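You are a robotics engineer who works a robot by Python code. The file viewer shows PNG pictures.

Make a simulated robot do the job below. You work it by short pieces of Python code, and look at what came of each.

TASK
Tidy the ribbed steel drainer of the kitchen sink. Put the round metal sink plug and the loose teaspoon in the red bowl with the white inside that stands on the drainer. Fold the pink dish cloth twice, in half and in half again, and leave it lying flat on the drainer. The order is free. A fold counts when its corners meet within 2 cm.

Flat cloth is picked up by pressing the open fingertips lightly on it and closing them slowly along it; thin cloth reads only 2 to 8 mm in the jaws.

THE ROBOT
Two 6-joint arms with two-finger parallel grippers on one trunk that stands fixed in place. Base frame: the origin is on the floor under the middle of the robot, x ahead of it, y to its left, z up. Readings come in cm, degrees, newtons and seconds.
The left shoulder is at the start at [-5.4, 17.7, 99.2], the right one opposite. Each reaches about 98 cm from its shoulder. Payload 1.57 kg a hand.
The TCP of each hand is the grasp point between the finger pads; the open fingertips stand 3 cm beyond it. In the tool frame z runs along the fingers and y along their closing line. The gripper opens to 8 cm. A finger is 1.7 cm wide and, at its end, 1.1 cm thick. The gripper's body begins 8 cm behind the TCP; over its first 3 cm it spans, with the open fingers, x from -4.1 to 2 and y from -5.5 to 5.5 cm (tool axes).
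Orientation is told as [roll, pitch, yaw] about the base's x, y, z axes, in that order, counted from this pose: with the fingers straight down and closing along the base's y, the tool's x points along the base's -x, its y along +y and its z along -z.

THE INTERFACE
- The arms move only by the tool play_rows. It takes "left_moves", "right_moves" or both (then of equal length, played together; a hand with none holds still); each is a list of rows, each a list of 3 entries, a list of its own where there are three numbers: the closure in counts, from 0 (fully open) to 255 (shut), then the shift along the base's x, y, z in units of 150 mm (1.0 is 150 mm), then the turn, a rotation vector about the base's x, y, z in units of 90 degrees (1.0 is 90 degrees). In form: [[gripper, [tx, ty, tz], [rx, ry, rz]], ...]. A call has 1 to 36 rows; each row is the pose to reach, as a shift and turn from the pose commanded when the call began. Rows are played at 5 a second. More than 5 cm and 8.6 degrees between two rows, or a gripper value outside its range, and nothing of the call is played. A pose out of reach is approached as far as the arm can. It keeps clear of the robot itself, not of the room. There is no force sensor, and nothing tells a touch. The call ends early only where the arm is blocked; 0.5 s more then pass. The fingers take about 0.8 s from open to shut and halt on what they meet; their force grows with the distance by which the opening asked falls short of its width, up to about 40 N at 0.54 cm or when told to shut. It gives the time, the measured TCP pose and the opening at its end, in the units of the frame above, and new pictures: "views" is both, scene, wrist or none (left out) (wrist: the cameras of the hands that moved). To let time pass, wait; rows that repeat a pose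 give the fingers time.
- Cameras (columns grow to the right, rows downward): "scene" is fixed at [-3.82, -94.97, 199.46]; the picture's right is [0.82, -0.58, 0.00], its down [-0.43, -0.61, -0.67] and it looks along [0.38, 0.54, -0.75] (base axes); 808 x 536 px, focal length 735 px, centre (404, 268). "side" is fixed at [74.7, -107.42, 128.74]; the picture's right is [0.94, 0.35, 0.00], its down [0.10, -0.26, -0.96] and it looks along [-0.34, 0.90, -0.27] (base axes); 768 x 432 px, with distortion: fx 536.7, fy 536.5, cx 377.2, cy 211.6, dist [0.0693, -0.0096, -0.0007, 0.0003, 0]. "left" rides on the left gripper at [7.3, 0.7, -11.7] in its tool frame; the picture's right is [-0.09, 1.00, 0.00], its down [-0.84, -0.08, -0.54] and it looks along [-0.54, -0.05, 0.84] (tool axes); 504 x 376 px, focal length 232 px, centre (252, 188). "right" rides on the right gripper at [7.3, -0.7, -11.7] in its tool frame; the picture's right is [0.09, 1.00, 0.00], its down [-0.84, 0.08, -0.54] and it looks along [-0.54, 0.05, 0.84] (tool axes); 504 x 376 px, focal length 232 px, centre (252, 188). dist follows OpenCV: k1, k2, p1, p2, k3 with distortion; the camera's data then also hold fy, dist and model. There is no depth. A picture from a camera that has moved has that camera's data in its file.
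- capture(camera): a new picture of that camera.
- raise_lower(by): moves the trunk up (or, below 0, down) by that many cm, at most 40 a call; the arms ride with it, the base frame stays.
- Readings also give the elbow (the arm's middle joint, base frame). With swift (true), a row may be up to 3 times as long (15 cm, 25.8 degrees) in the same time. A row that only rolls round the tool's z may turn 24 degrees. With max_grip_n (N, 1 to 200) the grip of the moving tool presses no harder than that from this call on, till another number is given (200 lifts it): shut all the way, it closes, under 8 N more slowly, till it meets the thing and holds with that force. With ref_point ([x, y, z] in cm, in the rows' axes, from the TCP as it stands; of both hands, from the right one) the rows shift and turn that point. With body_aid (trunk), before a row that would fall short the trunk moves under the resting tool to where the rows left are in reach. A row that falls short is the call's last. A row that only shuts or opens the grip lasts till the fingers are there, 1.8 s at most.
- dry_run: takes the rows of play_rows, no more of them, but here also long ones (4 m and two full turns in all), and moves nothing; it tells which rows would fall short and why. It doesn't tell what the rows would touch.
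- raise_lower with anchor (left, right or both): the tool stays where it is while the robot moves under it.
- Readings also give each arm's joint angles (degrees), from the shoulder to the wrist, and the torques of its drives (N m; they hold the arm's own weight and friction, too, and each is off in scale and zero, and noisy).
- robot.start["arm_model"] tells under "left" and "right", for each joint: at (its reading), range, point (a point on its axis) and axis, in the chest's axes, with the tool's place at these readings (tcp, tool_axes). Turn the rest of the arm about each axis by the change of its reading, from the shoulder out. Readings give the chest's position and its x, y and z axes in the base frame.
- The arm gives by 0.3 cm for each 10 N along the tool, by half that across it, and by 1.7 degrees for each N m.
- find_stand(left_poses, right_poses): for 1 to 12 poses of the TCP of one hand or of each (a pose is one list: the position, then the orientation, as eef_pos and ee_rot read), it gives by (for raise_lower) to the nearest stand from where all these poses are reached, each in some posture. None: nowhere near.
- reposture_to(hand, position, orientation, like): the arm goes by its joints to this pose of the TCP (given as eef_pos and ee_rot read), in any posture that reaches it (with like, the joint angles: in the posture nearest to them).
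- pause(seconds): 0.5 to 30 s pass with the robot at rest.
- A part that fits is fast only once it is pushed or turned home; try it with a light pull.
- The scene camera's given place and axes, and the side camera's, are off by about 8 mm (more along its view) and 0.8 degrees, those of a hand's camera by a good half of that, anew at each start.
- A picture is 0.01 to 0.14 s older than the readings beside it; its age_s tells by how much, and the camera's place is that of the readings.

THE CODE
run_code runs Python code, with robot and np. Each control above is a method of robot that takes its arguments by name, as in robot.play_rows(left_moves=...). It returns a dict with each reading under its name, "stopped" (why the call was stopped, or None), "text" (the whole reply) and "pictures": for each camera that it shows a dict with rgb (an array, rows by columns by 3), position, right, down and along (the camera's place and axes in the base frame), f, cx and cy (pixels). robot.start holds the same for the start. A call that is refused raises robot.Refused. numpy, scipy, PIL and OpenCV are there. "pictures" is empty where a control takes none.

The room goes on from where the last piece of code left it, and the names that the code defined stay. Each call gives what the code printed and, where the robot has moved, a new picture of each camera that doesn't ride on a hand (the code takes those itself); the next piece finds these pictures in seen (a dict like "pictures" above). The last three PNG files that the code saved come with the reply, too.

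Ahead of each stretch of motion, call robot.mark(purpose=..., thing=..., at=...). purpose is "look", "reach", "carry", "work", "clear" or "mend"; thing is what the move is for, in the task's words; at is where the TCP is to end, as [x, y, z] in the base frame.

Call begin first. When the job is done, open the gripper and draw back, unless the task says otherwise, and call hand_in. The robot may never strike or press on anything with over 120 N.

Request:
begin()

```text
The code runs in /workdir/runs/start0.
time_s: 0.0
left_eef_pos: [38.84, 30.93, 120.07]
left_ee_rot: [0.0, -0.1, 0.1]
left_width: 8.01
left_joint angles: [19.4, 2.9, 0.0, 63.1, 2.7, 82.3, -19.6]
left_joint torques: [0.67, -13.73, 0.44, -8.04, -0.07, -0.04, -0.21]
left_elbow: [1.24, 18.08, 132.95]
right_eef_pos: [30.71, -35.12, 123.86]
right_ee_rot: [0.0, 0.0, 0.0]
right_width: 7.98
right_joint angles: [31.0, -4.6, 0.0, 57.4, 4.2, 83.0, -31.2]
right_joint torques: [-0.46, -10.03, 0.63, -10.4, -0.19, 0.0, -0.09]
right_elbow: [-2.8, -16.19, 133.3]
trunk travel left (down, up): [-27.5, 5.3]
chest position: [-8.49, 0.04, 99.66]
chest axes: [[0.9899, -0.0004, -0.1418], [0.0004, 1.0, 0.0], [0.1418, -0.0001, 0.9899]]
at 0 s; pictures: scene, side
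```

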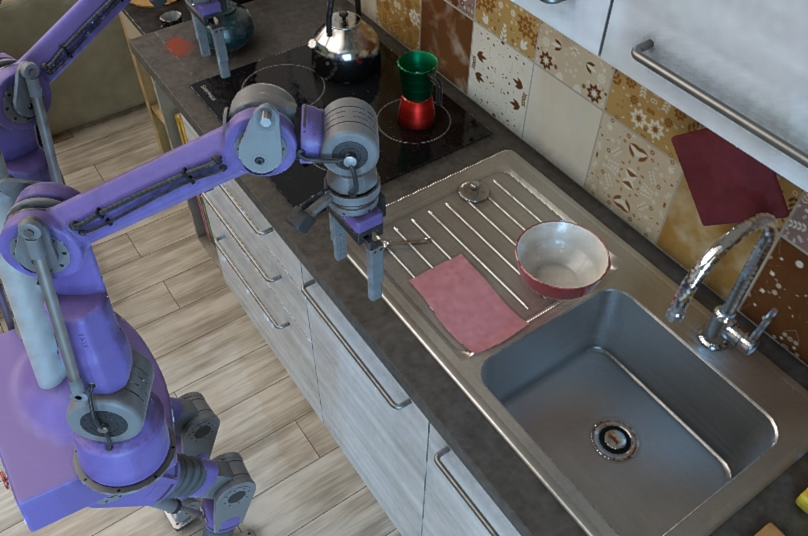

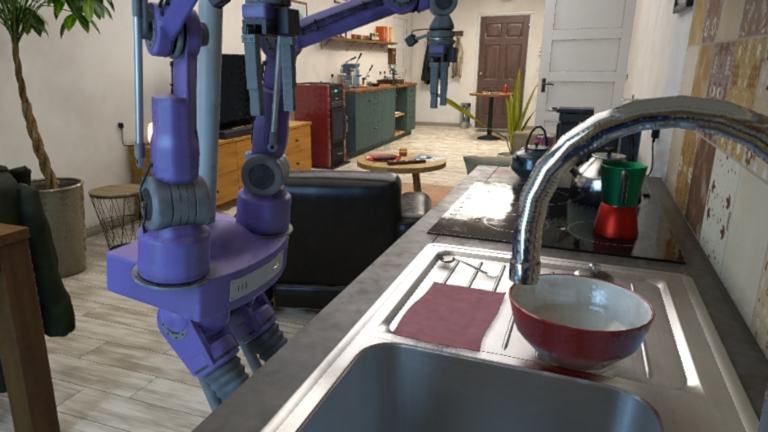

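```python
import numpy as np, cv2, json
from PIL import Image
print(robot.start.keys())
for k,v in robot.start.items():
    if k not in ('pictures','text'): print(k, v)
P={}
for c in ['scene','side','left','right']:
    r=robot.capture(camera=c)
    p=r['pictures'][c]; P[c]=p
    print(c,{k:v for k,v in p.items() if k!='rgb'})
def crop(p,box,s,name):
    im=Image.fromarray(p['rgb']).crop(box); im=im.resize((int(im.width*s),int(im.height*s)),Image.LANCZOS); im.save(name)
crop(P['scene'],(360,140,640,380),4,'a.png')
crop(P['side'],(370,220,690,390),4,'b.png')
crop(P['right'],(0,0,504,376),2,'c.png')
```

```text
dict_keys(['stopped', 'text', 'time_s', 'left_eef_pos', 'left_ee_rot', 'left_width', 'left_joint angles', 'left_joint torques', 'left_elbow', 'right_eef_pos', 'right_ee_rot', 'right_width', 'right_joint angles', 'right_joint torques', 'right_elbow', 'trunk travel left (down, up)', 'chest position', 'chest axes', 'pictures', 'arm_model'])
stopped None
time_s 0.0
left_eef_pos [38.84, 30.93, 120.07]
left_ee_rot [0.0, -0.1, 0.1]
left_width 8.01
left_joint angles [19.4, 2.9, 0.0, 63.1, 2.7, 82.3, -19.6]
left_joint torques [0.67, -13.73, 0.44, -8.04, -0.07, -0.04, -0.21]
left_elbow [1.24, 18.08, 132.95]
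right_eef_pos [30.71, -35.12, 123.86]
right_ee_rot [0.0, 0.0, 0.0]
right_width 7.98
right_joint angles [31.0, -4.6, 0.0, 57.4, 4.2, 83.0, -31.2]
right_joint torques [-0.46, -10.03, 0.63, -10.4, -0.19, 0.0, -0.09]
right_elbow [-2.8, -16.19, 133.3]
trunk travel left (down, up) [-27.5, 5.3]
chest position [-8.49, 0.04, 99.66]
chest axes [[0.9899, -0.0004, -0.1418], [0.0004, 1.0, 0.0], [0.1418, -0.0001, 0.9899]]
arm_model {'left': {'at': [19.4, 2.88, 0.0, 63.08, 2.73, 82.31, -19.58], 'range': [[-129.0, 129.0], [-52.0, 84.0], [0.0, 0.0], [28.0, 167.0], [-164.0, 164.0], [-115.0, 115.0], [-172.0, 172.0]], 'point': [[3.0, 17.66, -16.19], [3.0, 17.66, 0.0], [3.49, 17.83, 10.28], [4.63, 18.23, 34.28], [31.27, 27.61, 48.62], [40.7, 30.93, 48.62], [41.62, 30.93, 42.19]], 'axis': [[0.0, 0.0, 1.0], [0.0, 0.0, 0.0], [0.0, 0.0, 0.0], [0.0, 0.0, 0.0], [-0.9432, -0.3321, 0.0], [-0.3318, 0.9422, -0.0476], [-0.1419, 0.0, 0.9899]], 'slides': [False, False, False, False, False, False, False], 'tcp': [43.82, 30.93, 26.84], 'tool_axes': [[-0.9899, 0.0, -0.1419], [0.0, 1.0, 0.0], [0.1419, 0.0, -0.9899]]}, 'right': {'at': [31.0, -4.64, 0.0, 57.41, 4.23, 83.01, -31.23], 'range': [[-129.0, 129.0], [-52.0, 84.0], [0.0, 0.0], [28.0, 167.0], [-164.0, 164.0], [-115.0, 115.0], [-172.0, 172.0]], 'point': [[3.0, -17.66, -16.19], [3.0, -17.66, 0.0], [2.29, -17.23, 10.26], [0.62, -16.22, 34.21], [23.5, -29.97, 51.27], [32.07, -35.12, 51.27], [32.99, -35.12, 44.84]], 'axis': [[0.0, 0.0, -1.0], [0.0, 0.0, 0.0], [0.0, 0.0, 0.0], [0.0, 0.0, 0.0], [0.8572, -0.515, 0.0], [0.5136, 0.8549, 0.0737], [0.142, 0.0, -0.9899]], 'slides': [False, False, False, False, False, False, False], 'tcp': [35.2, -35.12, 29.49], 'tool_axes': [[-0.9899, 0.0004, -0.142], [0.0004, 1.0, 0.0001], [0.142, 0.0, -0.9899]]}}
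scene {'position': array([ -3.82, -94.97, 199.46]), 'right': array([ 0.8157, -0.5785,  0.    ]), 'down': array([-0.4321, -0.6092, -0.665 ]), 'along': array([ 0.3847,  0.5424, -0.7469]), 'f': 735.3, 'cx': 404.0, 'cy': 268.0, 'age_s': 0.041}
side {'position': array([  74.7 , -107.42,  128.74]), 'right': array([0.9365, 0.3508, 0.    ]), 'down': array([ 0.0959, -0.256 , -0.9619]), 'along': array([-0.3374,  0.9008, -0.2734]), 'f': 536.7, 'cx': 377.2, 'cy': 211.6, 'fy': 536.5, 'dist': array([ 0.0693, -0.0096, -0.0007,  0.0003,  0.    ]), 'model': 'radial', 'age_s': 0.07}
left {'position': array([ 31.38,  31.71, 131.81]), 'right': array([9.090e-02, 9.958e-01, 4.000e-04]), 'down': array([ 0.8367, -0.0766,  0.5423]), 'along': array([ 0.5401, -0.0489, -0.8402]), 'f': 232.3, 'cx': 252.0, 'cy': 188.0, 'age_s': 0.022}
right {'position': array([ 23.26, -35.67, 135.65]), 'right': array([-9.170e-02,  9.958e-01,  9.000e-04]), 'down': array([0.8363, 0.0765, 0.5429]), 'along': array([ 0.5405,  0.0506, -0.8398]), 'f': 232.3, 'cx': 252.0, 'cy': 188.0, 'age_s': 0.045}
at 0 s; pictures: a.png, b.png, c.png
```

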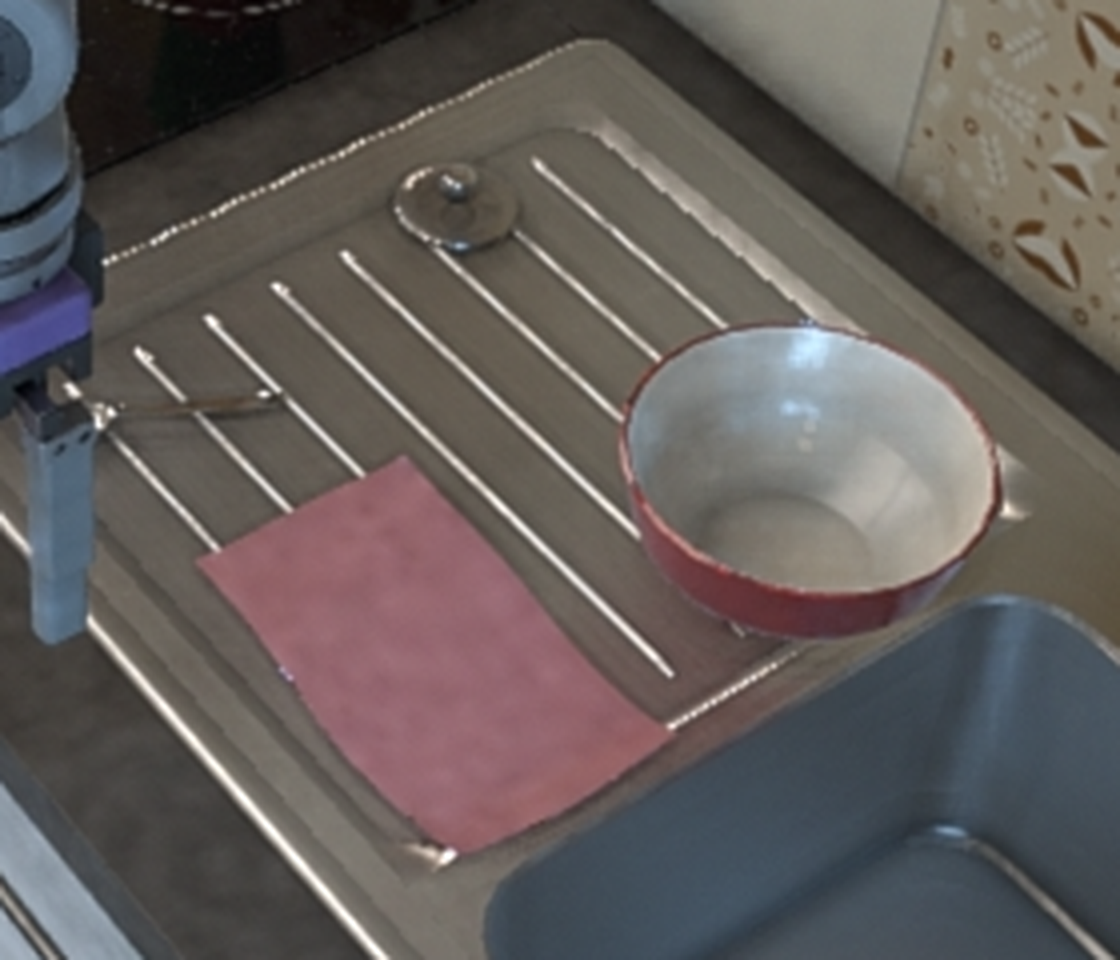

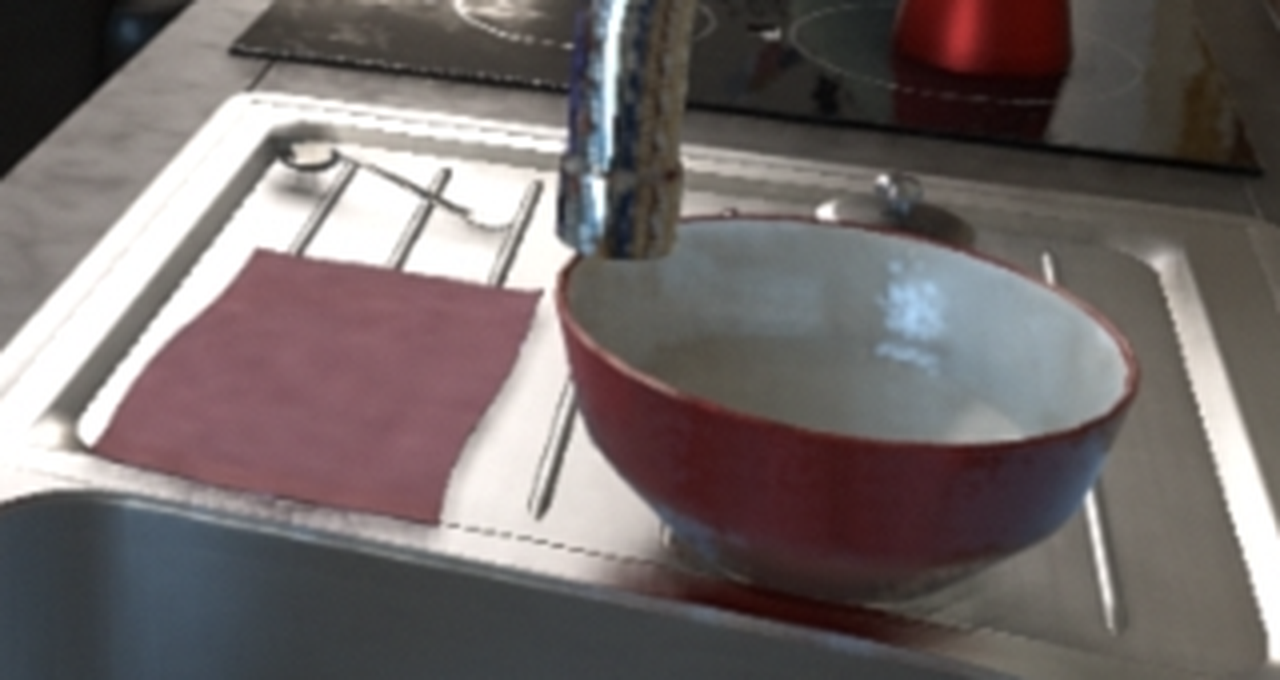

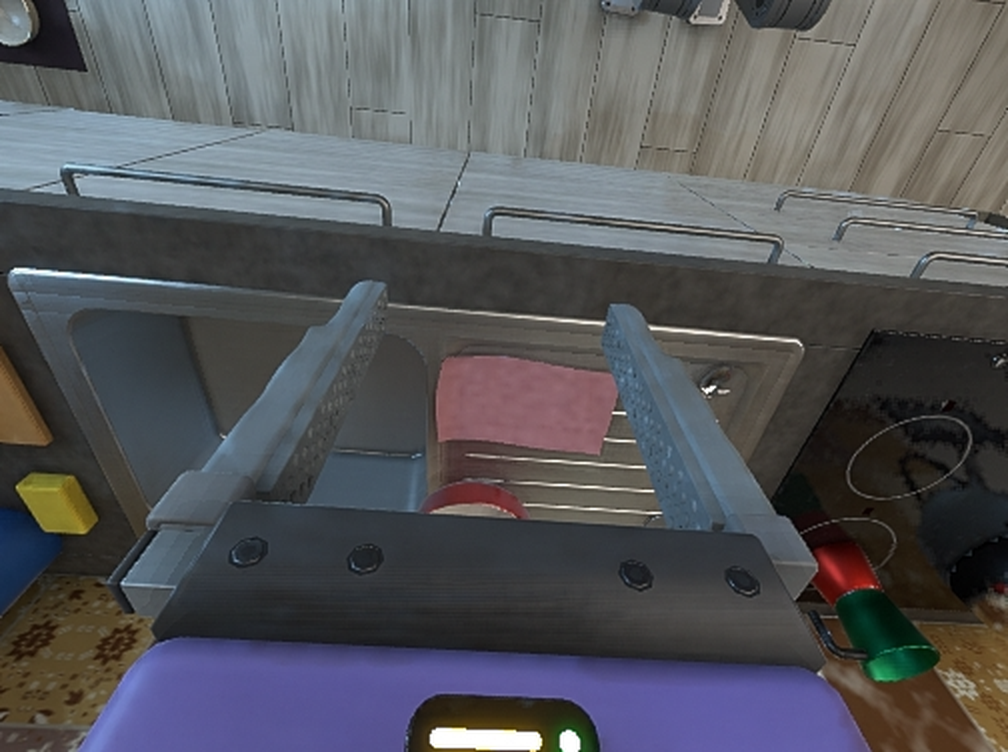

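```python
def ray(p,u,v):
    if 'dist' in p:
        K=np.array([[p['f'],0,p['cx']],[0,p.get('fy',p['f']),p['cy']],[0,0,1.]])
        xy=cv2.undistortPoints(np.array([[[u,v]]],float),K,np.array(p['dist']))[0,0]
    else: xy=np.array([(u-p['cx'])/p['f'],(v-p['cy'])/p['f']])
    d=np.array(p['along'])+xy[0]*np.array(p['right'])+xy[1]*np.array(p['down'])
    return np.array(p['position'],float),d/np.linalg.norm(d)
def onz(p,u,v,z):
    o,d=ray(p,u,v); return o+d*(z-o[2])/d[2]
def tri(obs):
    A=np.zeros((3,3));b=np.zeros(3);R=[]
    for p,u,v in obs:
        o,d=ray(p,u,v);M=np.eye(3)-np.outer(d,d);A+=M;b+=M@o;R.append((o,M))
    x=np.linalg.solve(A,b)
    return x.round(2),[round(float(np.linalg.norm(M@(x-o))),2) for o,M in R]
def proj(p,X):
    X=np.atleast_2d(np.array(X,float))-np.array(p['position'])
    z=X@np.array(p['along']);x=X@np.array(p['right'])/z;y=X@np.array(p['down'])/z
    if 'dist' in p:
        k1,k2,p1,p2,k3=p['dist'];r2=x*x+y*y;f=1+k1*r2+k2*r2*r2+k3*r2**3
        x,y=x*f+2*p1*x*y+p2*(r2+2*x*x),y*f+p1*(r2+2*y*y)+2*p2*x*y
    return np.c_[p['cx']+p['f']*x,p['cy']+p.get('fy',p['f'])*y]
S=lambda u,v:(P['scene'],360+u/4-.5,140+v/4-.5)
D=lambda u,v:(P['side'],370+u/4-.5,220+v/4-.5)
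Rr=lambda u,v:(P['right'],u/2-.5,v/2-.5)
print('near-left',tri([S(196,560),D(257,250),Rr(618,373)]),tri([S(196,560),D(257,250)]))
print('far-left',tri([S(405,455),D(543,291),Rr(601,453)]),tri([S(405,455),D(543,291)]))
print('far-right',tri([S(673,732),D(440,524),Rr(439,441)]),tri([S(673,732),D(440,524)]))
print('near-right',tri([S(458,855),D(92,450),Rr(443,358)]),tri([S(458,855),D(92,450)]))
print('knob',tri([S(453,183),D(897,192)]))
print('rib4 end',tri([S(673,677),D(539,517),Rr(466,455)]))
print('spoon end',tri([S(283,397),D(512,222)]))
crop(P['left'],(0,0,504,376),2,'a.png')
crop(P['right'],(200,150,420,280),5,'b.png')
```

```text
near-left (array([ 51.93, -18.72,  89.29]), [0.65, 0.58, 0.94]) (array([ 52.14, -17.66,  89.  ]), [0.11, 0.11])
far-left (array([ 64.82, -18.48,  89.08]), [0.2, 0.54, 0.66]) (array([ 65.03, -18.11,  89.16]), [0.22, 0.22])
far-right (array([ 64.04, -40.05,  89.52]), [0.37, 0.57, 0.59]) (array([ 64.29, -39.39,  89.2 ]), [0.26, 0.26])
near-right (array([ 51.22, -39.77,  89.79]), [0.3, 0.53, 0.56]) (array([ 51.4 , -39.18,  89.48]), [0.21, 0.21])
knob (array([79.12, -4.52, 90.66]), [0.36, 0.36])
rib4 end (array([ 67.05, -36.68,  88.44]), [0.28, 0.59, 0.38])
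spoon end (array([ 62.55, -11.08,  89.19]), [0.37, 0.37])
at 0 s; pictures: a.png, b.png
```

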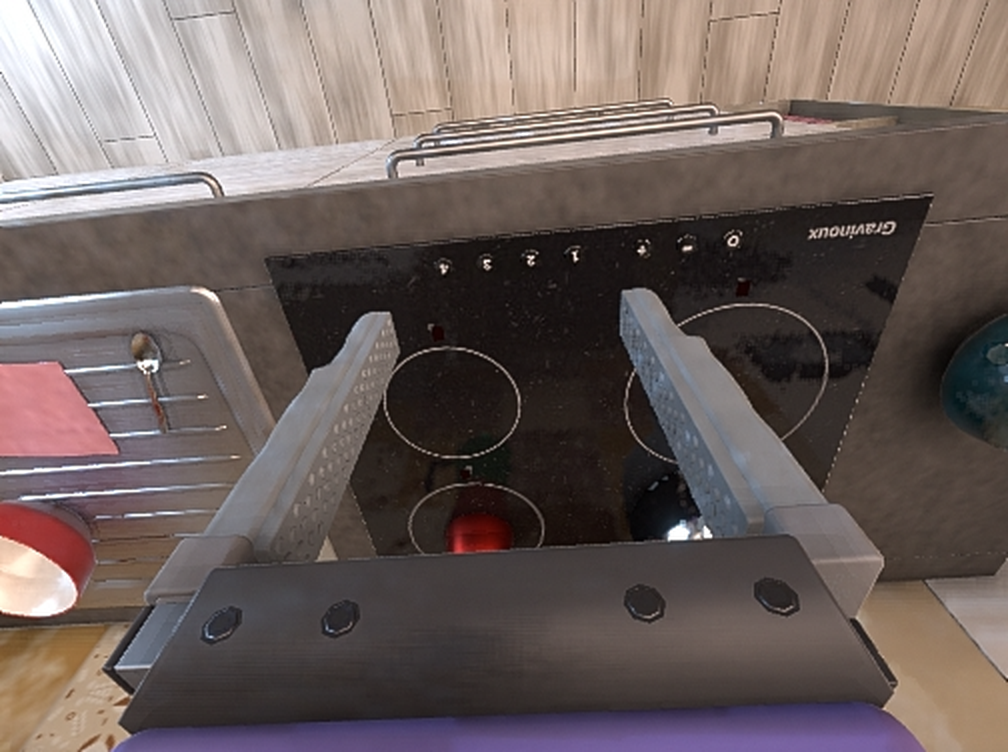

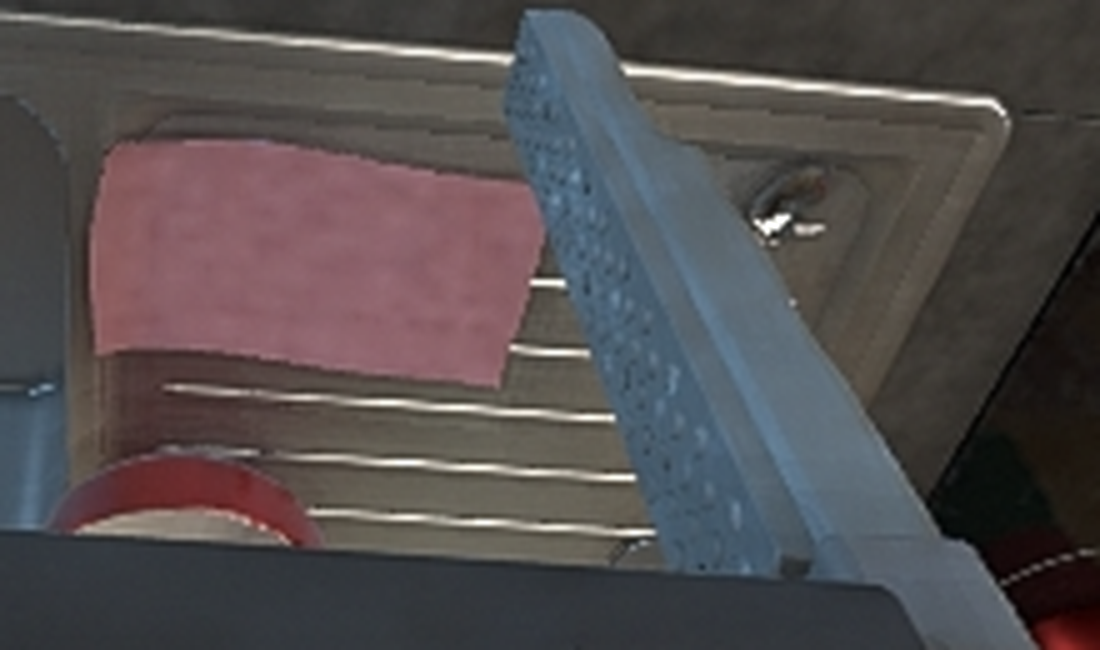

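```python
L=lambda u,v:(P['left'],u/2-.5,v/2-.5)
print('spoon end',tri([S(283,397),D(512,222),L(165,433)]))
print('spoon bowl',tri([D(308,155),L(145,347),Rr(718,378)]))
print('spout',tri([(P['scene'],674,316),(P['side'],525,281)]))
# bowl rim
rimS=[(620,440),(660,360),(730,326),(810,322),(900,350),(970,410),(1001,480),(960,560),(850,594),(740,575),(660,515)]
rimD=[(558,290),(600,245),(750,213),(900,232),(1050,285),(1137,370),(1080,432),(940,451),(780,428),(640,380)]
from scipy.optimize import least_squares
def res(q):
    out=[]
    for F,l in((S,rimS),(D,rimD)):
        for u,v in l:
            X=onz(*F(u,v),q[2]); out.append(np.hypot(X[0]-q[0],X[1]-q[1])-q[3])
    return out
s=least_squares(res,[76,-32,96,8]);print('bowl',s.x,np.round(s.fun,2))
for u,v in [(673,677),(745,635),(345,255),(277,287),(208,318),(138,352),(536,162)]: print('rib',onz(*S(u,v),88.8).round(1))
for u,v in [(390,205),(520,205),(455,250),(455,163)]: print('plug',onz(*S(u,v),89.5).round(1))
print('wall',onz(P['scene'],520,138,90),onz(P['scene'],660,248,90))
for pose in ([79,-4.5,91.5,0,0,0],[79,-4.5,91.5,0,-15,0],[79,-4.5,91.5,0,-30,0],[76,-32,95,0,0,0],[76,-32,95,0,-20,0],[58,-10,91.5,0,0,0],[64,-39,91.5,0,0,0],[64,-18,91.5,0,0,0]):
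    for h in ('left','right'):
        try:
            r=robot.find_stand(**{h+'_poses':[pose]}); print(h,pose,r['text'] if isinstance(r,dict) else r)
        except Exception as e: print(h,pose,'ERR',e)
```

```text
spoon end (array([ 62.59, -11.24,  89.36]), [0.48, 0.29, 0.2])
spoon bowl (array([51.47, -7.41, 89.64]), [0.76, 0.16, 0.67])
spout (array([ 71.19, -61.78, 109.64]), [0.37, 0.37])
bowl [ 76.02474449 -34.66069023  97.14407798   8.91770196] [ 0.27 -0.07 -0.25 -0.43 -0.65 -0.71 -0.16  0.19  0.25  0.3   0.01 -0.39
 -0.49  0.4   0.47  0.48  0.54  0.4   0.25 -0.17 -0.25]
rib [ 66.5 -36.9  88.8]
rib [ 71.1 -37.   88.8]
rib [71.6 -4.4 88.8]
rib [67.1 -4.3 88.8]
rib [62.6 -4.1 88.8]
rib [58.1 -4.  88.8]
rib [85.  -4.6 88.8]
plug [75.6 -3.3 89.5]
plug [81.4 -7.4 89.5]
plug [76.2 -8.1 89.5]
plug [80.7 -2.6 89.5]
wall [98.76093552  2.23016157 90.        ] [ 98.37573806 -41.2680348   90.        ]
left [79, -4.5, 91.5, 0, 0, 0] by: None
right [79, -4.5, 91.5, 0, 0, 0] by: None
left [79, -4.5, 91.5, 0, -15, 0] by: None
right [79, -4.5, 91.5, 0, -15, 0] by: None
left [79, -4.5, 91.5, 0, -30, 0] by: None
right [79, -4.5, 91.5, 0, -30, 0] by: None
left [76, -32, 95, 0, 0, 0] by: None
right [76, -32, 95, 0, 0, 0] by: None
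left [76, -32, 95, 0, -20, 0] by: None
right [76, -32, 95, 0, -20, 0] by: None
left [58, -10, 91.5, 0, 0, 0] by: 0.0
right [58, -10, 91.5, 0, 0, 0] by: 0.0
left [64, -39, 91.5, 0, 0, 0] by: None
right [64, -39, 91.5, 0, 0, 0] by: None
left [64, -18, 91.5, 0, 0, 0] by: None
right [64, -18, 91.5, 0, 0, 0] by: 0.0
at 0 s; pictures: scene, side
```

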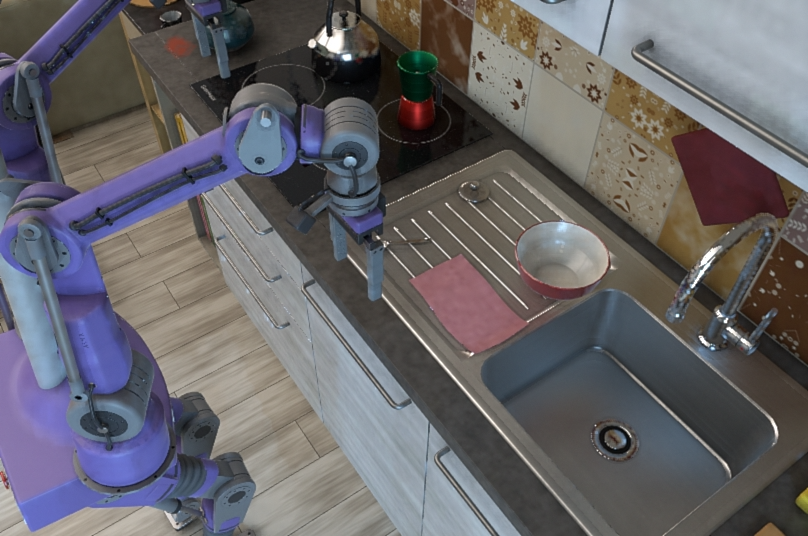

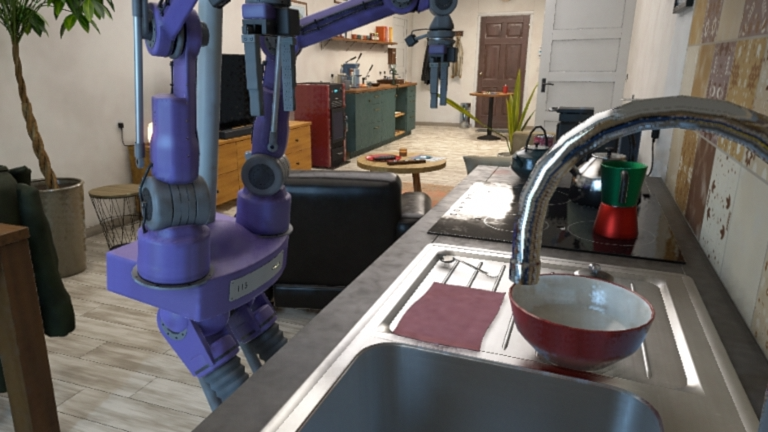

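```python
from scipy.spatial.transform import Rotation as Rot
def fs(h,poses):
    r=robot.find_stand(**{h+'_poses':poses}); return r['by'] if 'by' in r else r['text']
for name,pos in (('plug',[78.5,-5,91.5]),('bowl',[75,-33,96]),('bowl hi',[73,-31,103]),('c1',[58,-39,91.5]),('c2',[63,-38,91.5]),('c3',[52,-38,91.5]),('c4',[64,-23,91.5])):
    for h in ('right','left'):
        sy=-17.7 if h=='right' else 17.7
        yaw=np.degrees(np.arctan2(pos[1]-sy,pos[0]+5.4))
        print(name,h,round(yaw),[(t,fs(h,[pos+[0,-t,yaw]])) for t in (0,10,20,30,35,40,45,50,60)])
```

```text
plug right 9 [(0, None), (10, None), (20, None), (30, None), (35, None), (40, 0.0), (45, 0.0), (50, 0.0), (60, 0.0)]
plug left -15 [(0, None), (10, None), (20, None), (30, None), (35, None), (40, None), (45, 0.0), (50, 0.0), (60, 0.0)]
bowl right -11 [(0, None), (10, None), (20, None), (30, None), (35, 0.0), (40, 0.0), (45, 0.0), (50, 0.0), (60, 0.0)]
bowl left -32 [(0, None), (10, None), (20, None), (30, None), (35, None), (40, None), (45, None), (50, None), (60, None)]
bowl hi right -10 [(0, None), (10, None), (20, None), (30, None), (35, 0.0), (40, 0.0), (45, 0.0), (50, 0.0), (60, 0.0)]
bowl hi left -32 [(0, None), (10, None), (20, None), (30, None), (35, None), (40, None), (45, None), (50, None), (60, None)]
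c1 right -19 [(0, 0.0), (10, 0.0), (20, 0.0), (30, 0.0), (35, 0.0), (40, 0.0), (45, 0.0), (50, 0.0), (60, 0.0)]
c1 left -42 [(0, None), (10, None), (20, None), (30, None), (35, None), (40, 0.0), (45, 0.0), (50, 0.0), (60, 0.0)]
c2 right -17 [(0, None), (10, 0.0), (20, 0.0), (30, 0.0), (35, 0.0), (40, 0.0), (45, 0.0), (50, 0.0), (60, 0.0)]
c2 left -39 [(0, None), (10, None), (20, None), (30, None), (35, None), (40, None), (45, None), (50, 0.0), (60, 0.0)]
c3 right -19 [(0, 0.0), (10, 0.0), (20, 0.0), (30, 0.0), (35, 0.0), (40, 0.0), (45, 0.0), (50, 0.0), (60, 0.0)]
c3 left -44 [(0, None), (10, None), (20, None), (30, 0.0), (35, 0.0), (40, 0.0), (45, 0.0), (50, 0.0), (60, 0.0)]
c4 right -4 [(0, 0.0), (10, 0.0), (20, 0.0), (30, 0.0), (35, 0.0), (40, 0.0), (45, 0.0), (50, 0.0), (60, 0.0)]
c4 left -30 [(0, None), (10, None), (20, None), (30, 0.0), (35, 0.0), (40, 0.0), (45, 0.0), (50, 0.0), (60, 0.0)]
at 0 s; pictures: scene, side
```

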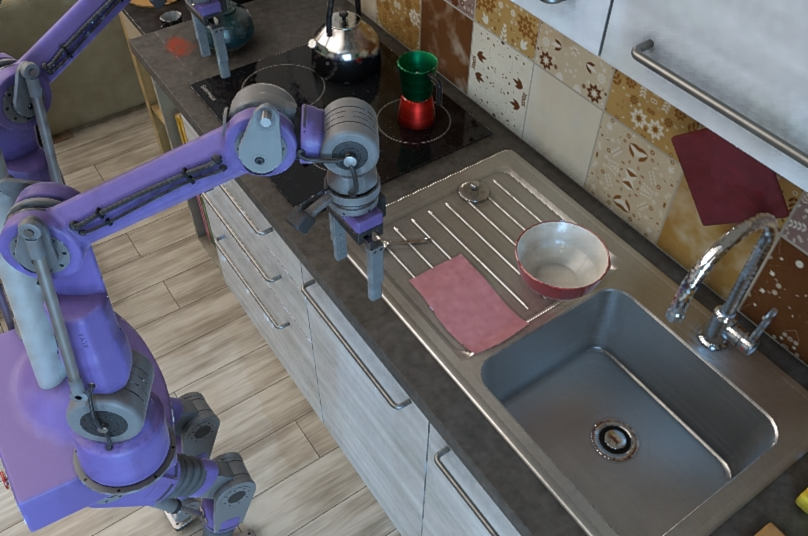

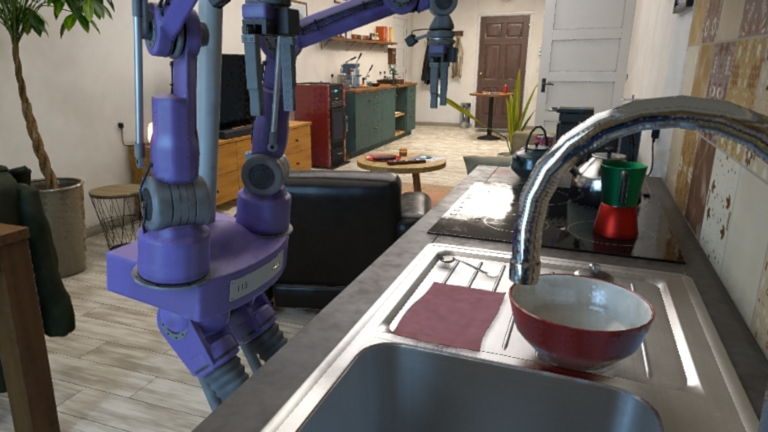

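```python
from scipy.interpolate import PchipInterpolator, CubicSpline
from scipy.spatial.transform import RotationSpline, Slerp
R0=np.diag([-1.,1,-1])
def E(r,p,y): return Rot.from_euler('xyz',[r,p,y],degrees=True)
def axes(R): return R.as_matrix()@R0
cmd={'p':np.array(robot.start['right_eef_pos'],float),'R':E(*robot.start['right_ee_rot']),'w':8.0}
def cnt(w): return float(np.clip(round(255*(1-w/8.0)),0,255))
LOG=[]   # hand pictures with poses
def logpic(r):
    if 'right' in r['pictures']:
        LOG.append(dict(pic=r['pictures']['right'],p=np.array(r['right_eef_pos']),R=E(*r['right_ee_rot']),w=r['right_width']))
def plan(wps,v=4.0,a=7.0,ease=True,n=None):
    """wps: list of (pos,R,width); smooth path from the commanded pose"""
    ps=[cmd['p']]+[np.array(w[0],float) for w in wps]; Rs=[cmd['R']]+[w[1] for w in wps]; ws=[cmd['w']]+[w[2] for w in wps]
    t=[0]
    for i in range(1,len(ps)):
        t.append(t[-1]+max(np.linalg.norm(ps[i]-ps[i-1])/v,np.degrees((Rs[i]*Rs[i-1].inv()).magnitude())/a,1e-2))
    t=np.array(t); fp=PchipInterpolator(t,np.array(ps)); fw=PchipInterpolator(t,ws)
    fr=PchipInterpolator(t,np.array([(R*Rs[0].inv()).as_rotvec() for R in Rs]))
    tt=np.linspace(0,t[-1],600); pp=fp(tt); rr=Rot.from_rotvec(fr(tt))
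    ds=np.maximum(np.linalg.norm(np.diff(pp,axis=0),axis=1)/v,np.degrees((rr[1:]*rr[:-1].inv()).magnitude())/a)+1e-6
    s=np.r_[0,np.cumsum(ds)]; T=s[-1]
    N=n or max(2,int(np.ceil(T+(2 if ease else 0))))
    u=(np.arange(N)+.5); vel=np.minimum(1,np.minimum(u,N-u)/2.) if ease else np.ones(N)
    sk=np.cumsum(vel)/vel.sum()*T; tk=np.interp(sk,s,tt)
    return [(fp(x),Rot.from_rotvec(fr(x))*Rs[0],float(fw(x))) for x in tk]
def rows(poses):
    return [[cnt(w),((np.array(p)-cmd['p'])/15).tolist(),((R*cmd['R'].inv()).as_rotvec()/(np.pi/2)).tolist()] for p,R,w in poses]
def dry(poses):
    r=robot.dry_run(right_moves=rows(poses)); print(len(poses),'rows; dry:',r['text']); return r
def play(poses,views='wrist',**k):
    global last
    r=robot.play_rows(right_moves=rows(poses),views=views,**k); last=r
    cmd.update(p=np.array(poses[-1][0],float),R=poses[-1][1],w=poses[-1][2])
    print('t',r['time_s'],'stopped',r['stopped'],'pos',r['right_eef_pos'],'cmd',cmd['p'].round(2),'rot',r['right_ee_rot'],'w',r['right_width'],'\n q',r['right_joint angles'],'tau',r['right_joint torques'],'chest',r['chest position'])
    logpic(r); return r
LOG.append(dict(pic=P['right'],p=cmd['p'].copy(),R=cmd['R'],w=7.98))
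ps=plan([([52,-19,110],E(0,-20,4),6.0)])
dry(ps)
dry(plan([([52,-19,110],E(0,-20,4),6.0),([70,-6.5,100],E(0,-42,9),4.5),([77,-5.3,92.5],E(0,-42,9),4.5)]))
```

```text
10 rows; dry: every row is in reach
19 rows; dry: every row is in reach
at 0 s; pictures: scene, side
```

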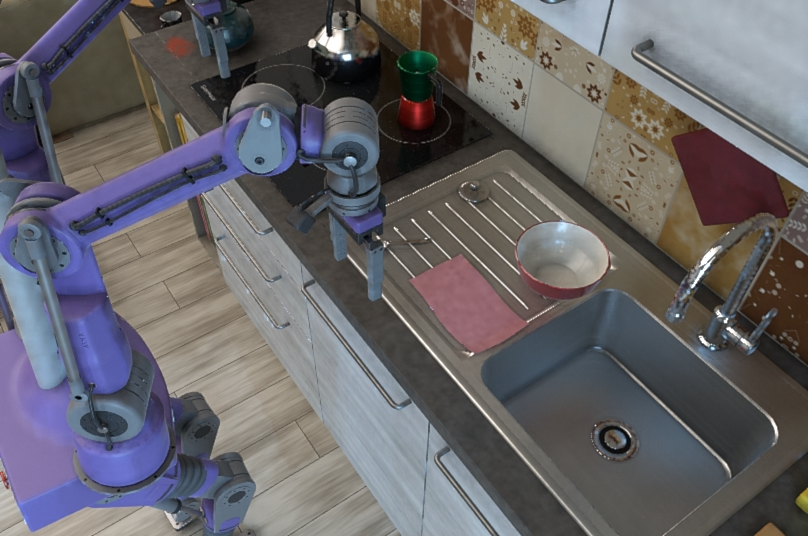

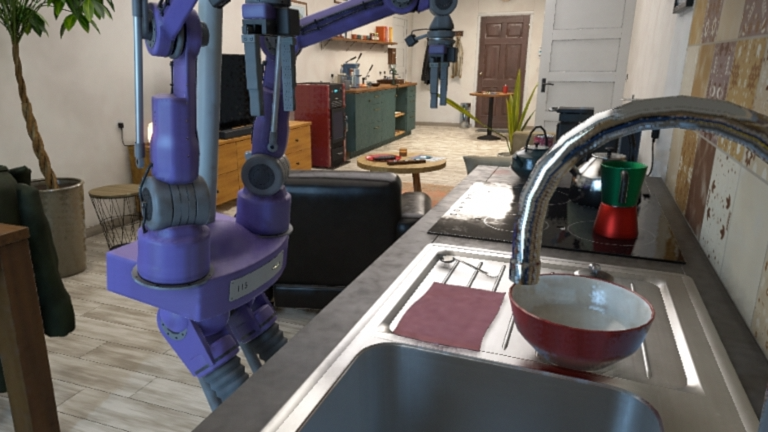

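```python
robot.mark(purpose='reach',thing='round metal sink plug',at=[77,-5.3,92.5])
r=play(plan([([58,-15,106],E(0,-28,6),5.5)]))
crop(LOG[-1]['pic'],(0,0,504,376),3,'a.png')
```

```text
t 3.1 stopped None pos [57.96, -15.11, 105.99] cmd [ 58. -15. 106.] rot [0.5, -28.1, 5.6] w 5.48 
 q [-1.6, 12.0, 0.0, 90.3, 2.5, 53.9, -5.0] tau [-0.58, -17.15, 0.4, -11.82, -0.1, -0.42, -0.14] chest [-8.49, 0.04, 99.66]
at 3 s; pictures: scene, side, a.png
```

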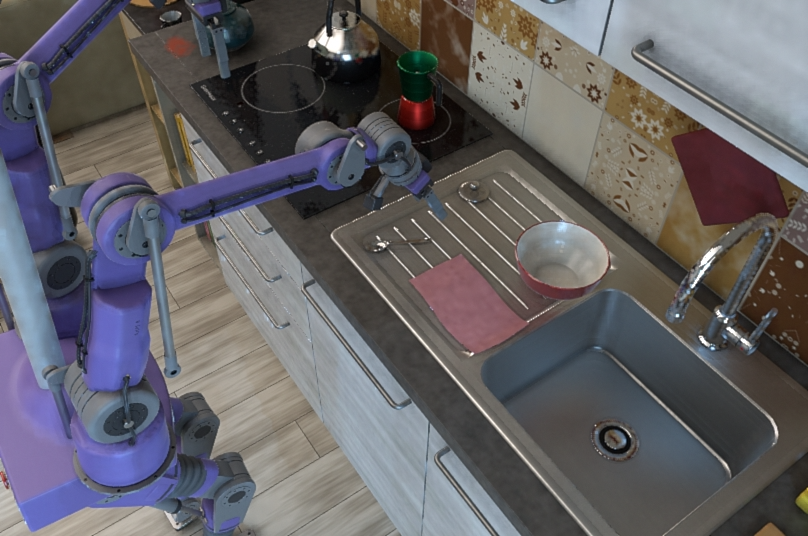

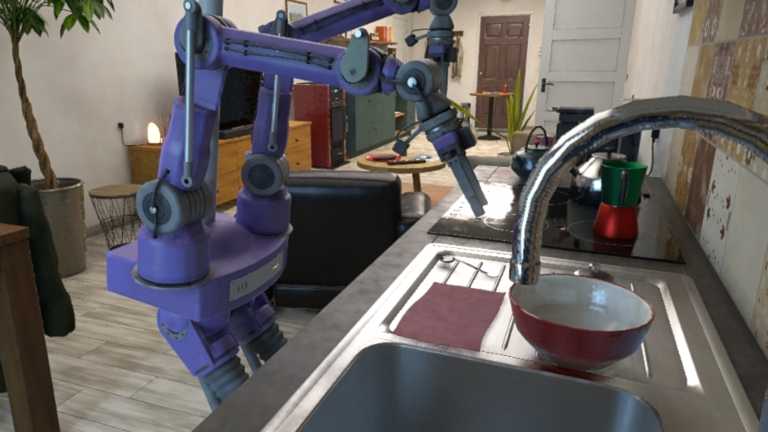

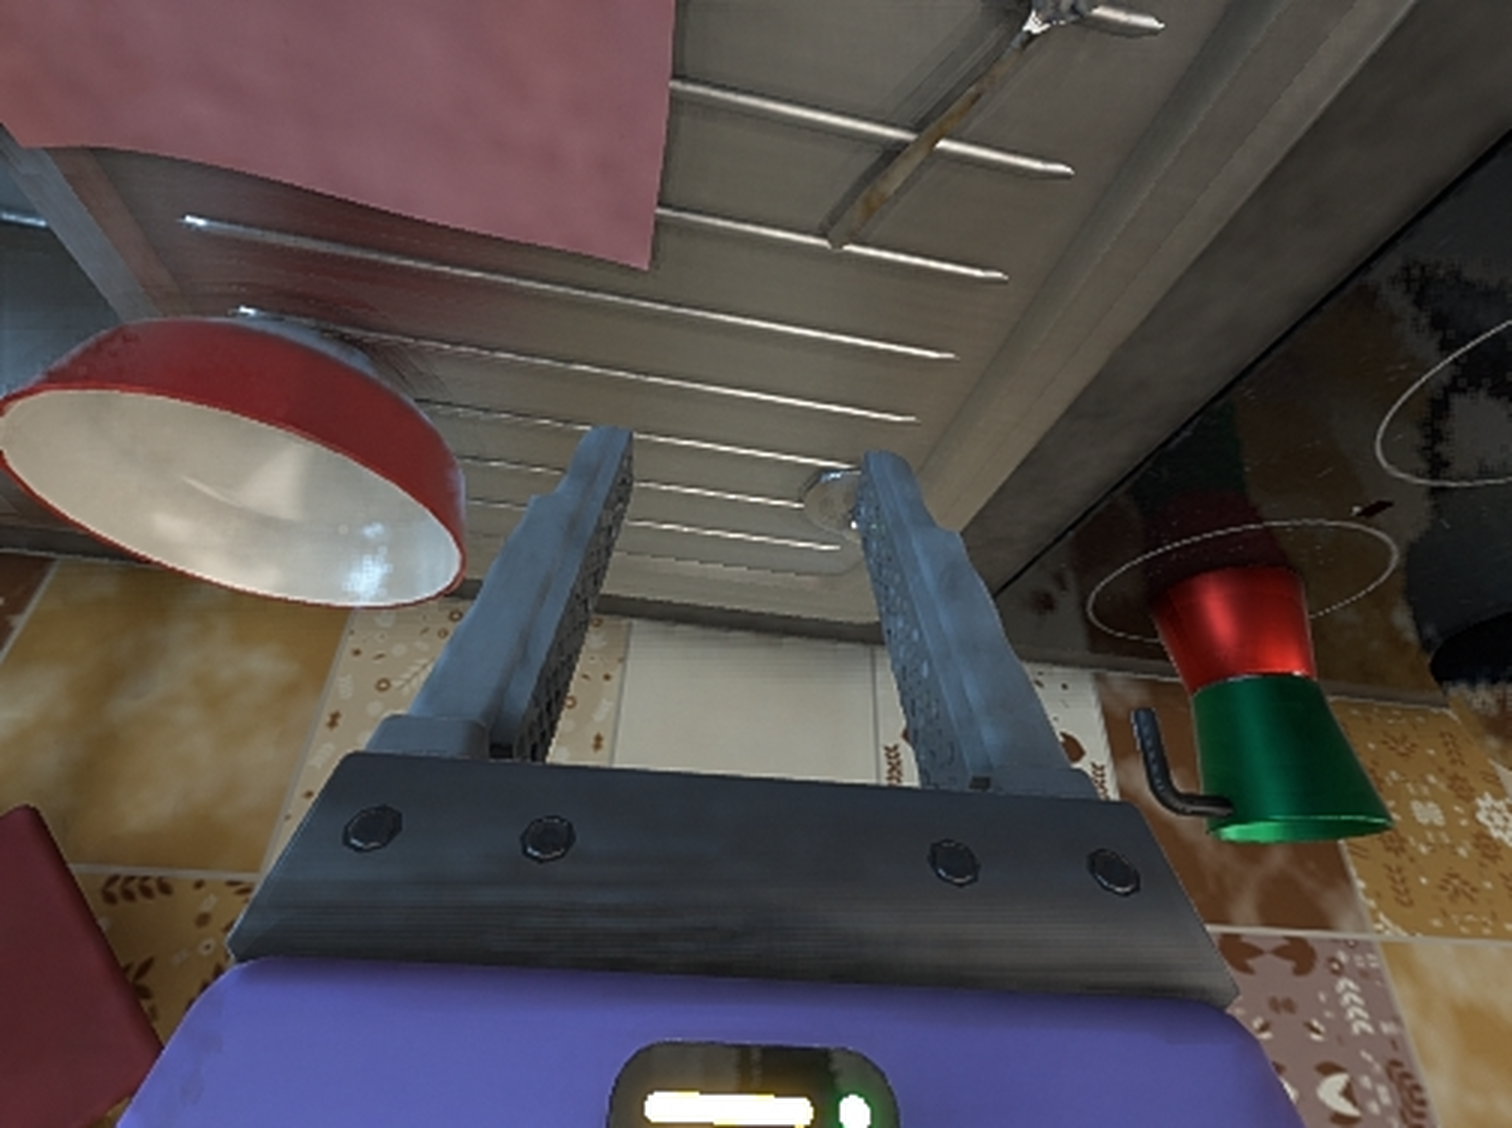

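```python
from PIL import ImageDraw
def tool2base(e,X): return e['p']+np.atleast_2d(X)@axes(e['R']).T
def overlay(p,pts,box,s,name,col=(0,255,0)):
    im=Image.fromarray(p['rgb']).crop(box); im=im.resize((int(im.width*s),int(im.height*s)),Image.LANCZOS); d=ImageDraw.Draw(im)
    for u,v in proj(p,pts):
        x,y=(u+.5-box[0])*s,(v+.5-box[1])*s; d.ellipse([x-3,y-3,x+3,y+3],outline=col)
    im.save(name)
e=LOG[1]
tips=[[sx*.85,sy*(e['w']/2+t),3] for sx in(1,-1) for sy in (1,-1) for t in (0,1.1)]
overlay(e['pic'],tool2base(e,tips),(170,120,340,210),8,'a.png')
H1=lambda u,v:(LOG[1]['pic'],u/3-.5,v/3-.5)
print(tri([H1(648,269),Rr(601,453)]),tri([H1(648,269),L(119,454)]))
print(tri([H1(183,219),Rr(465,455)]))
for a,b in (((1163,26),(190,363)),((1073,172),(208,397)),((1007,277),(231,428)),((957,357),(241,457)),((836,249),(165,433))): print(tri([H1(*a),L(*b)]))
crop(P['left'],(0,130,150,260),8,'b.png')
P['scene1']=seen['scene'];P['side1']=seen['side']
crop(seen['scene'],(325,170,505,290),7,'c.png')
```

```text
(array([ 65.15, -18.74,  88.5 ]), [0.42, 0.42]) (array([ 65.49, -18.78,  89.05]), [0.2, 0.2])
(array([ 67.37, -37.1 ,  88.03]), [0.22, 0.22])
(array([54.02, -4.46, 88.86]), [0.08, 0.08])
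(array([58.51, -4.5 , 88.81]), [0.11, 0.11])
(array([63.48, -4.26, 88.13]), [0.2, 0.2])
(array([67.74, -4.56, 88.5 ]), [0.23, 0.23])
(array([ 62.97, -11.68,  89.  ]), [0.11, 0.11])
at 3 s; pictures: a.png, b.png, c.png
```

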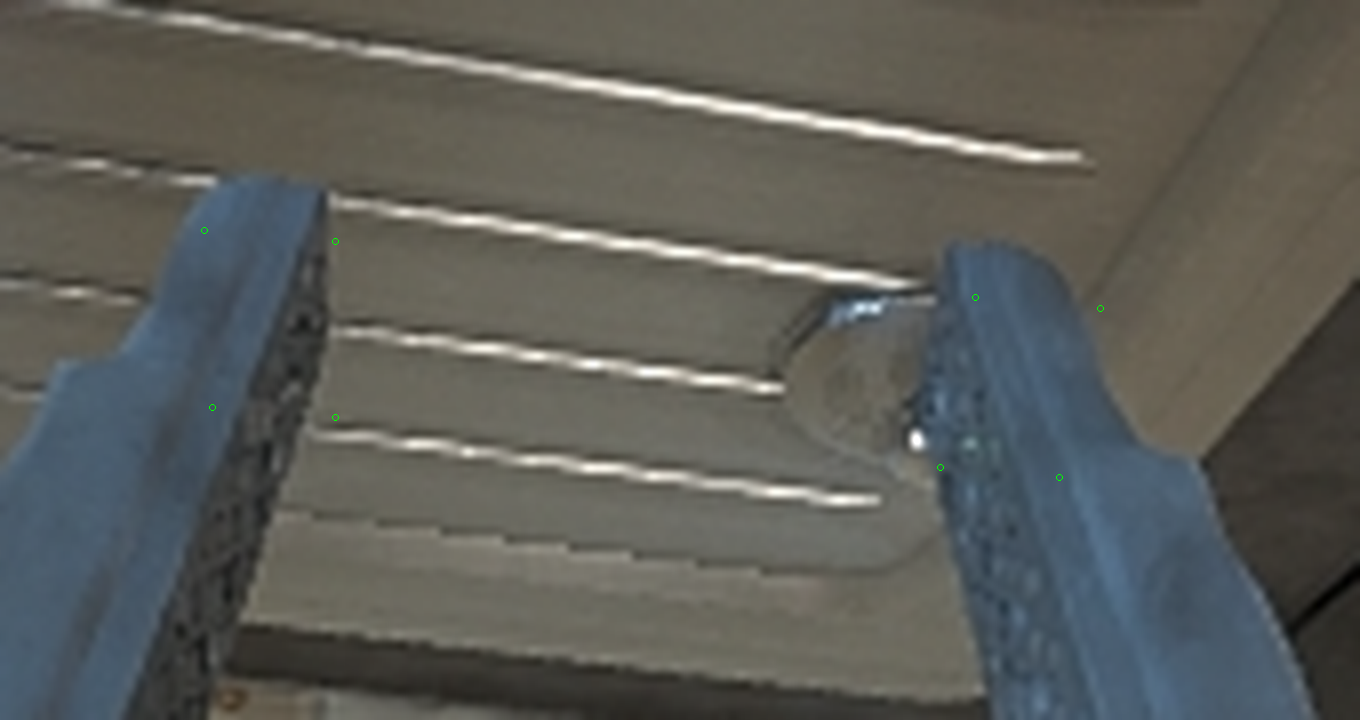

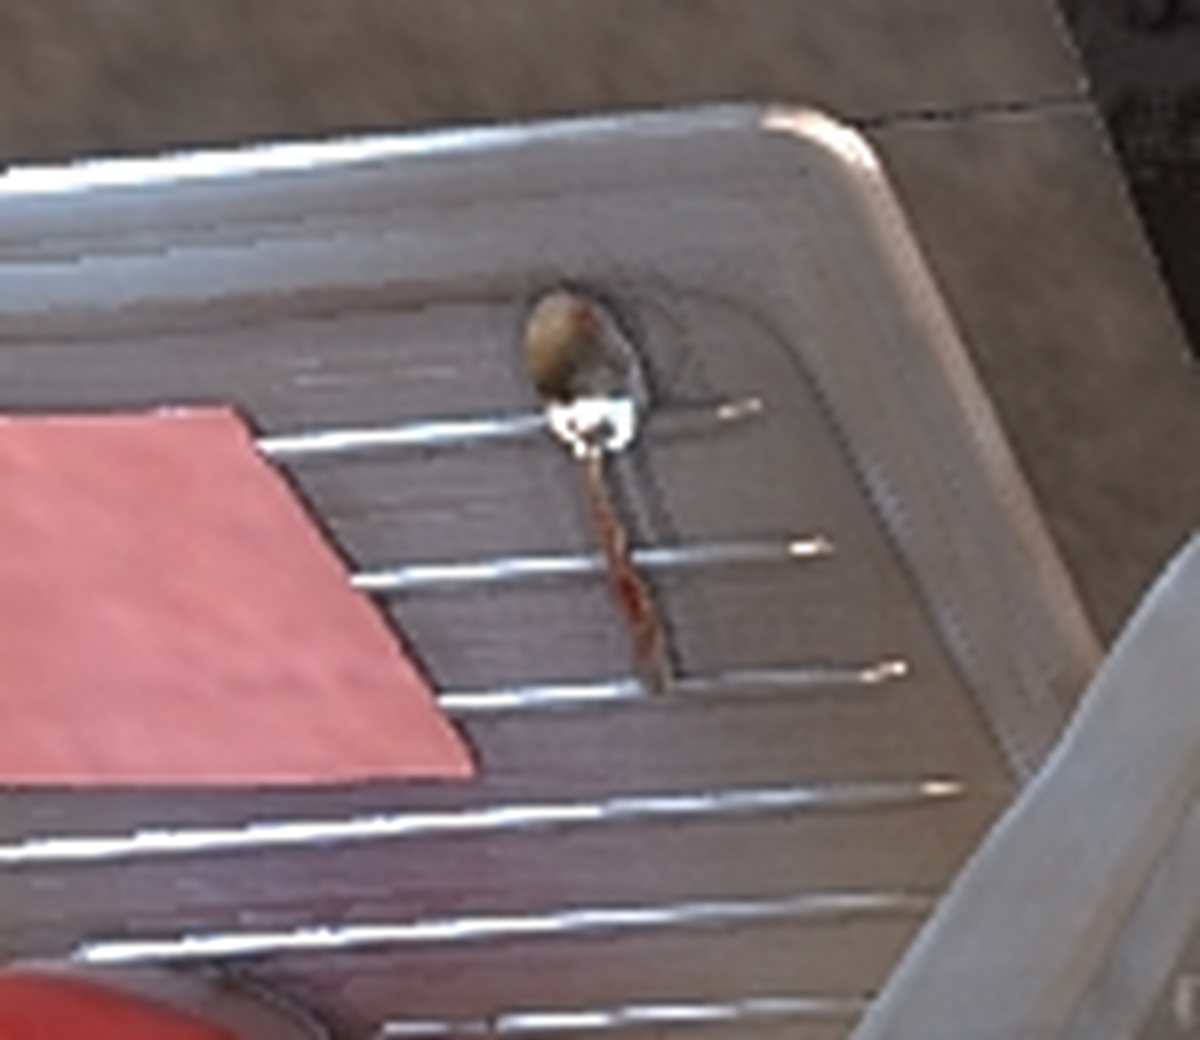

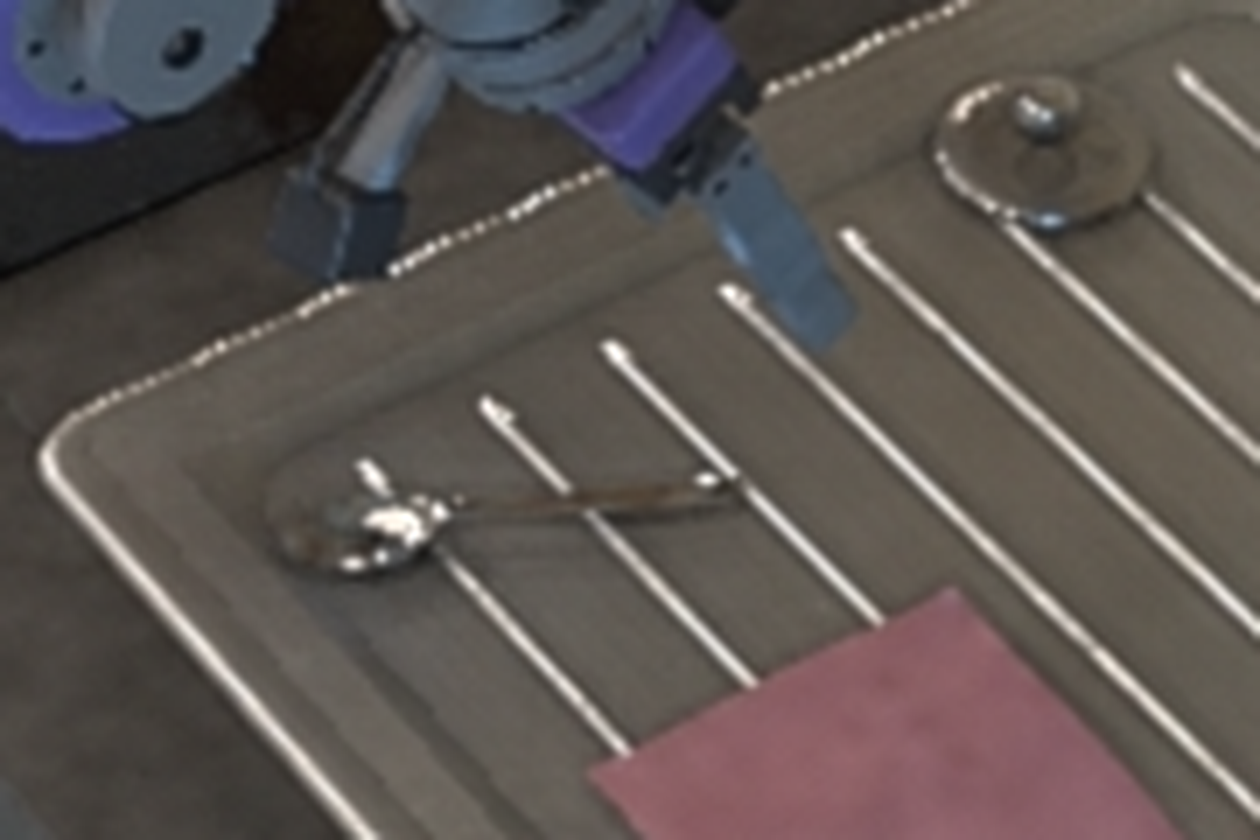

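```python
def tipsof(w): return [[sx*.85,sy*(w/2+t),3] for sx in(1,-1) for sy in (1,-1) for t in (0,1.1)]
def ov_im(p,pts,box,s,col=(0,255,0)):
    overlay(p,pts,box,s,'/tmp/_t.png',col); return Image.open('/tmp/_t.png').copy()
def stack(ims,name,horiz=True):
    W=sum(i.width for i in ims) if horiz else max(i.width for i in ims); H=max(i.height for i in ims) if horiz else sum(i.height for i in ims)
    o=Image.new('RGB',(W,H));x=0
    for i in ims:
        o.paste(i,(x,0) if horiz else (0,x)); x+=i.width if horiz else i.height
    o.save(name)
eL=dict(p=np.array(robot.start['left_eef_pos']),R=E(*robot.start['left_ee_rot']),w=8.01,pic=P['left'])
stack([ov_im(P['right'],tool2base(LOG[0],tipsof(7.98)),(170,130,340,190),8),ov_im(P['left'],tool2base(eL,tipsof(8.01)),(170,130,340,190),8)],'a.png',False)
stack([ov_im(P['scene'],tool2base(LOG[0],tipsof(7.98)),(320,240,400,310),8),ov_im(P['scene1'],tool2base(LOG[1],tipsof(5.48)),(400,170,480,240),8)],'b.png')
stack([ov_im(P['side'],tool2base(LOG[0],tipsof(7.98)),(230,70,310,140),8),ov_im(P['side1'],tool2base(LOG[1],tipsof(5.48)),(440,170,520,240),8)],'c.png')
```

```text
at 3 s; pictures: b.png, _t.png, c.png
```

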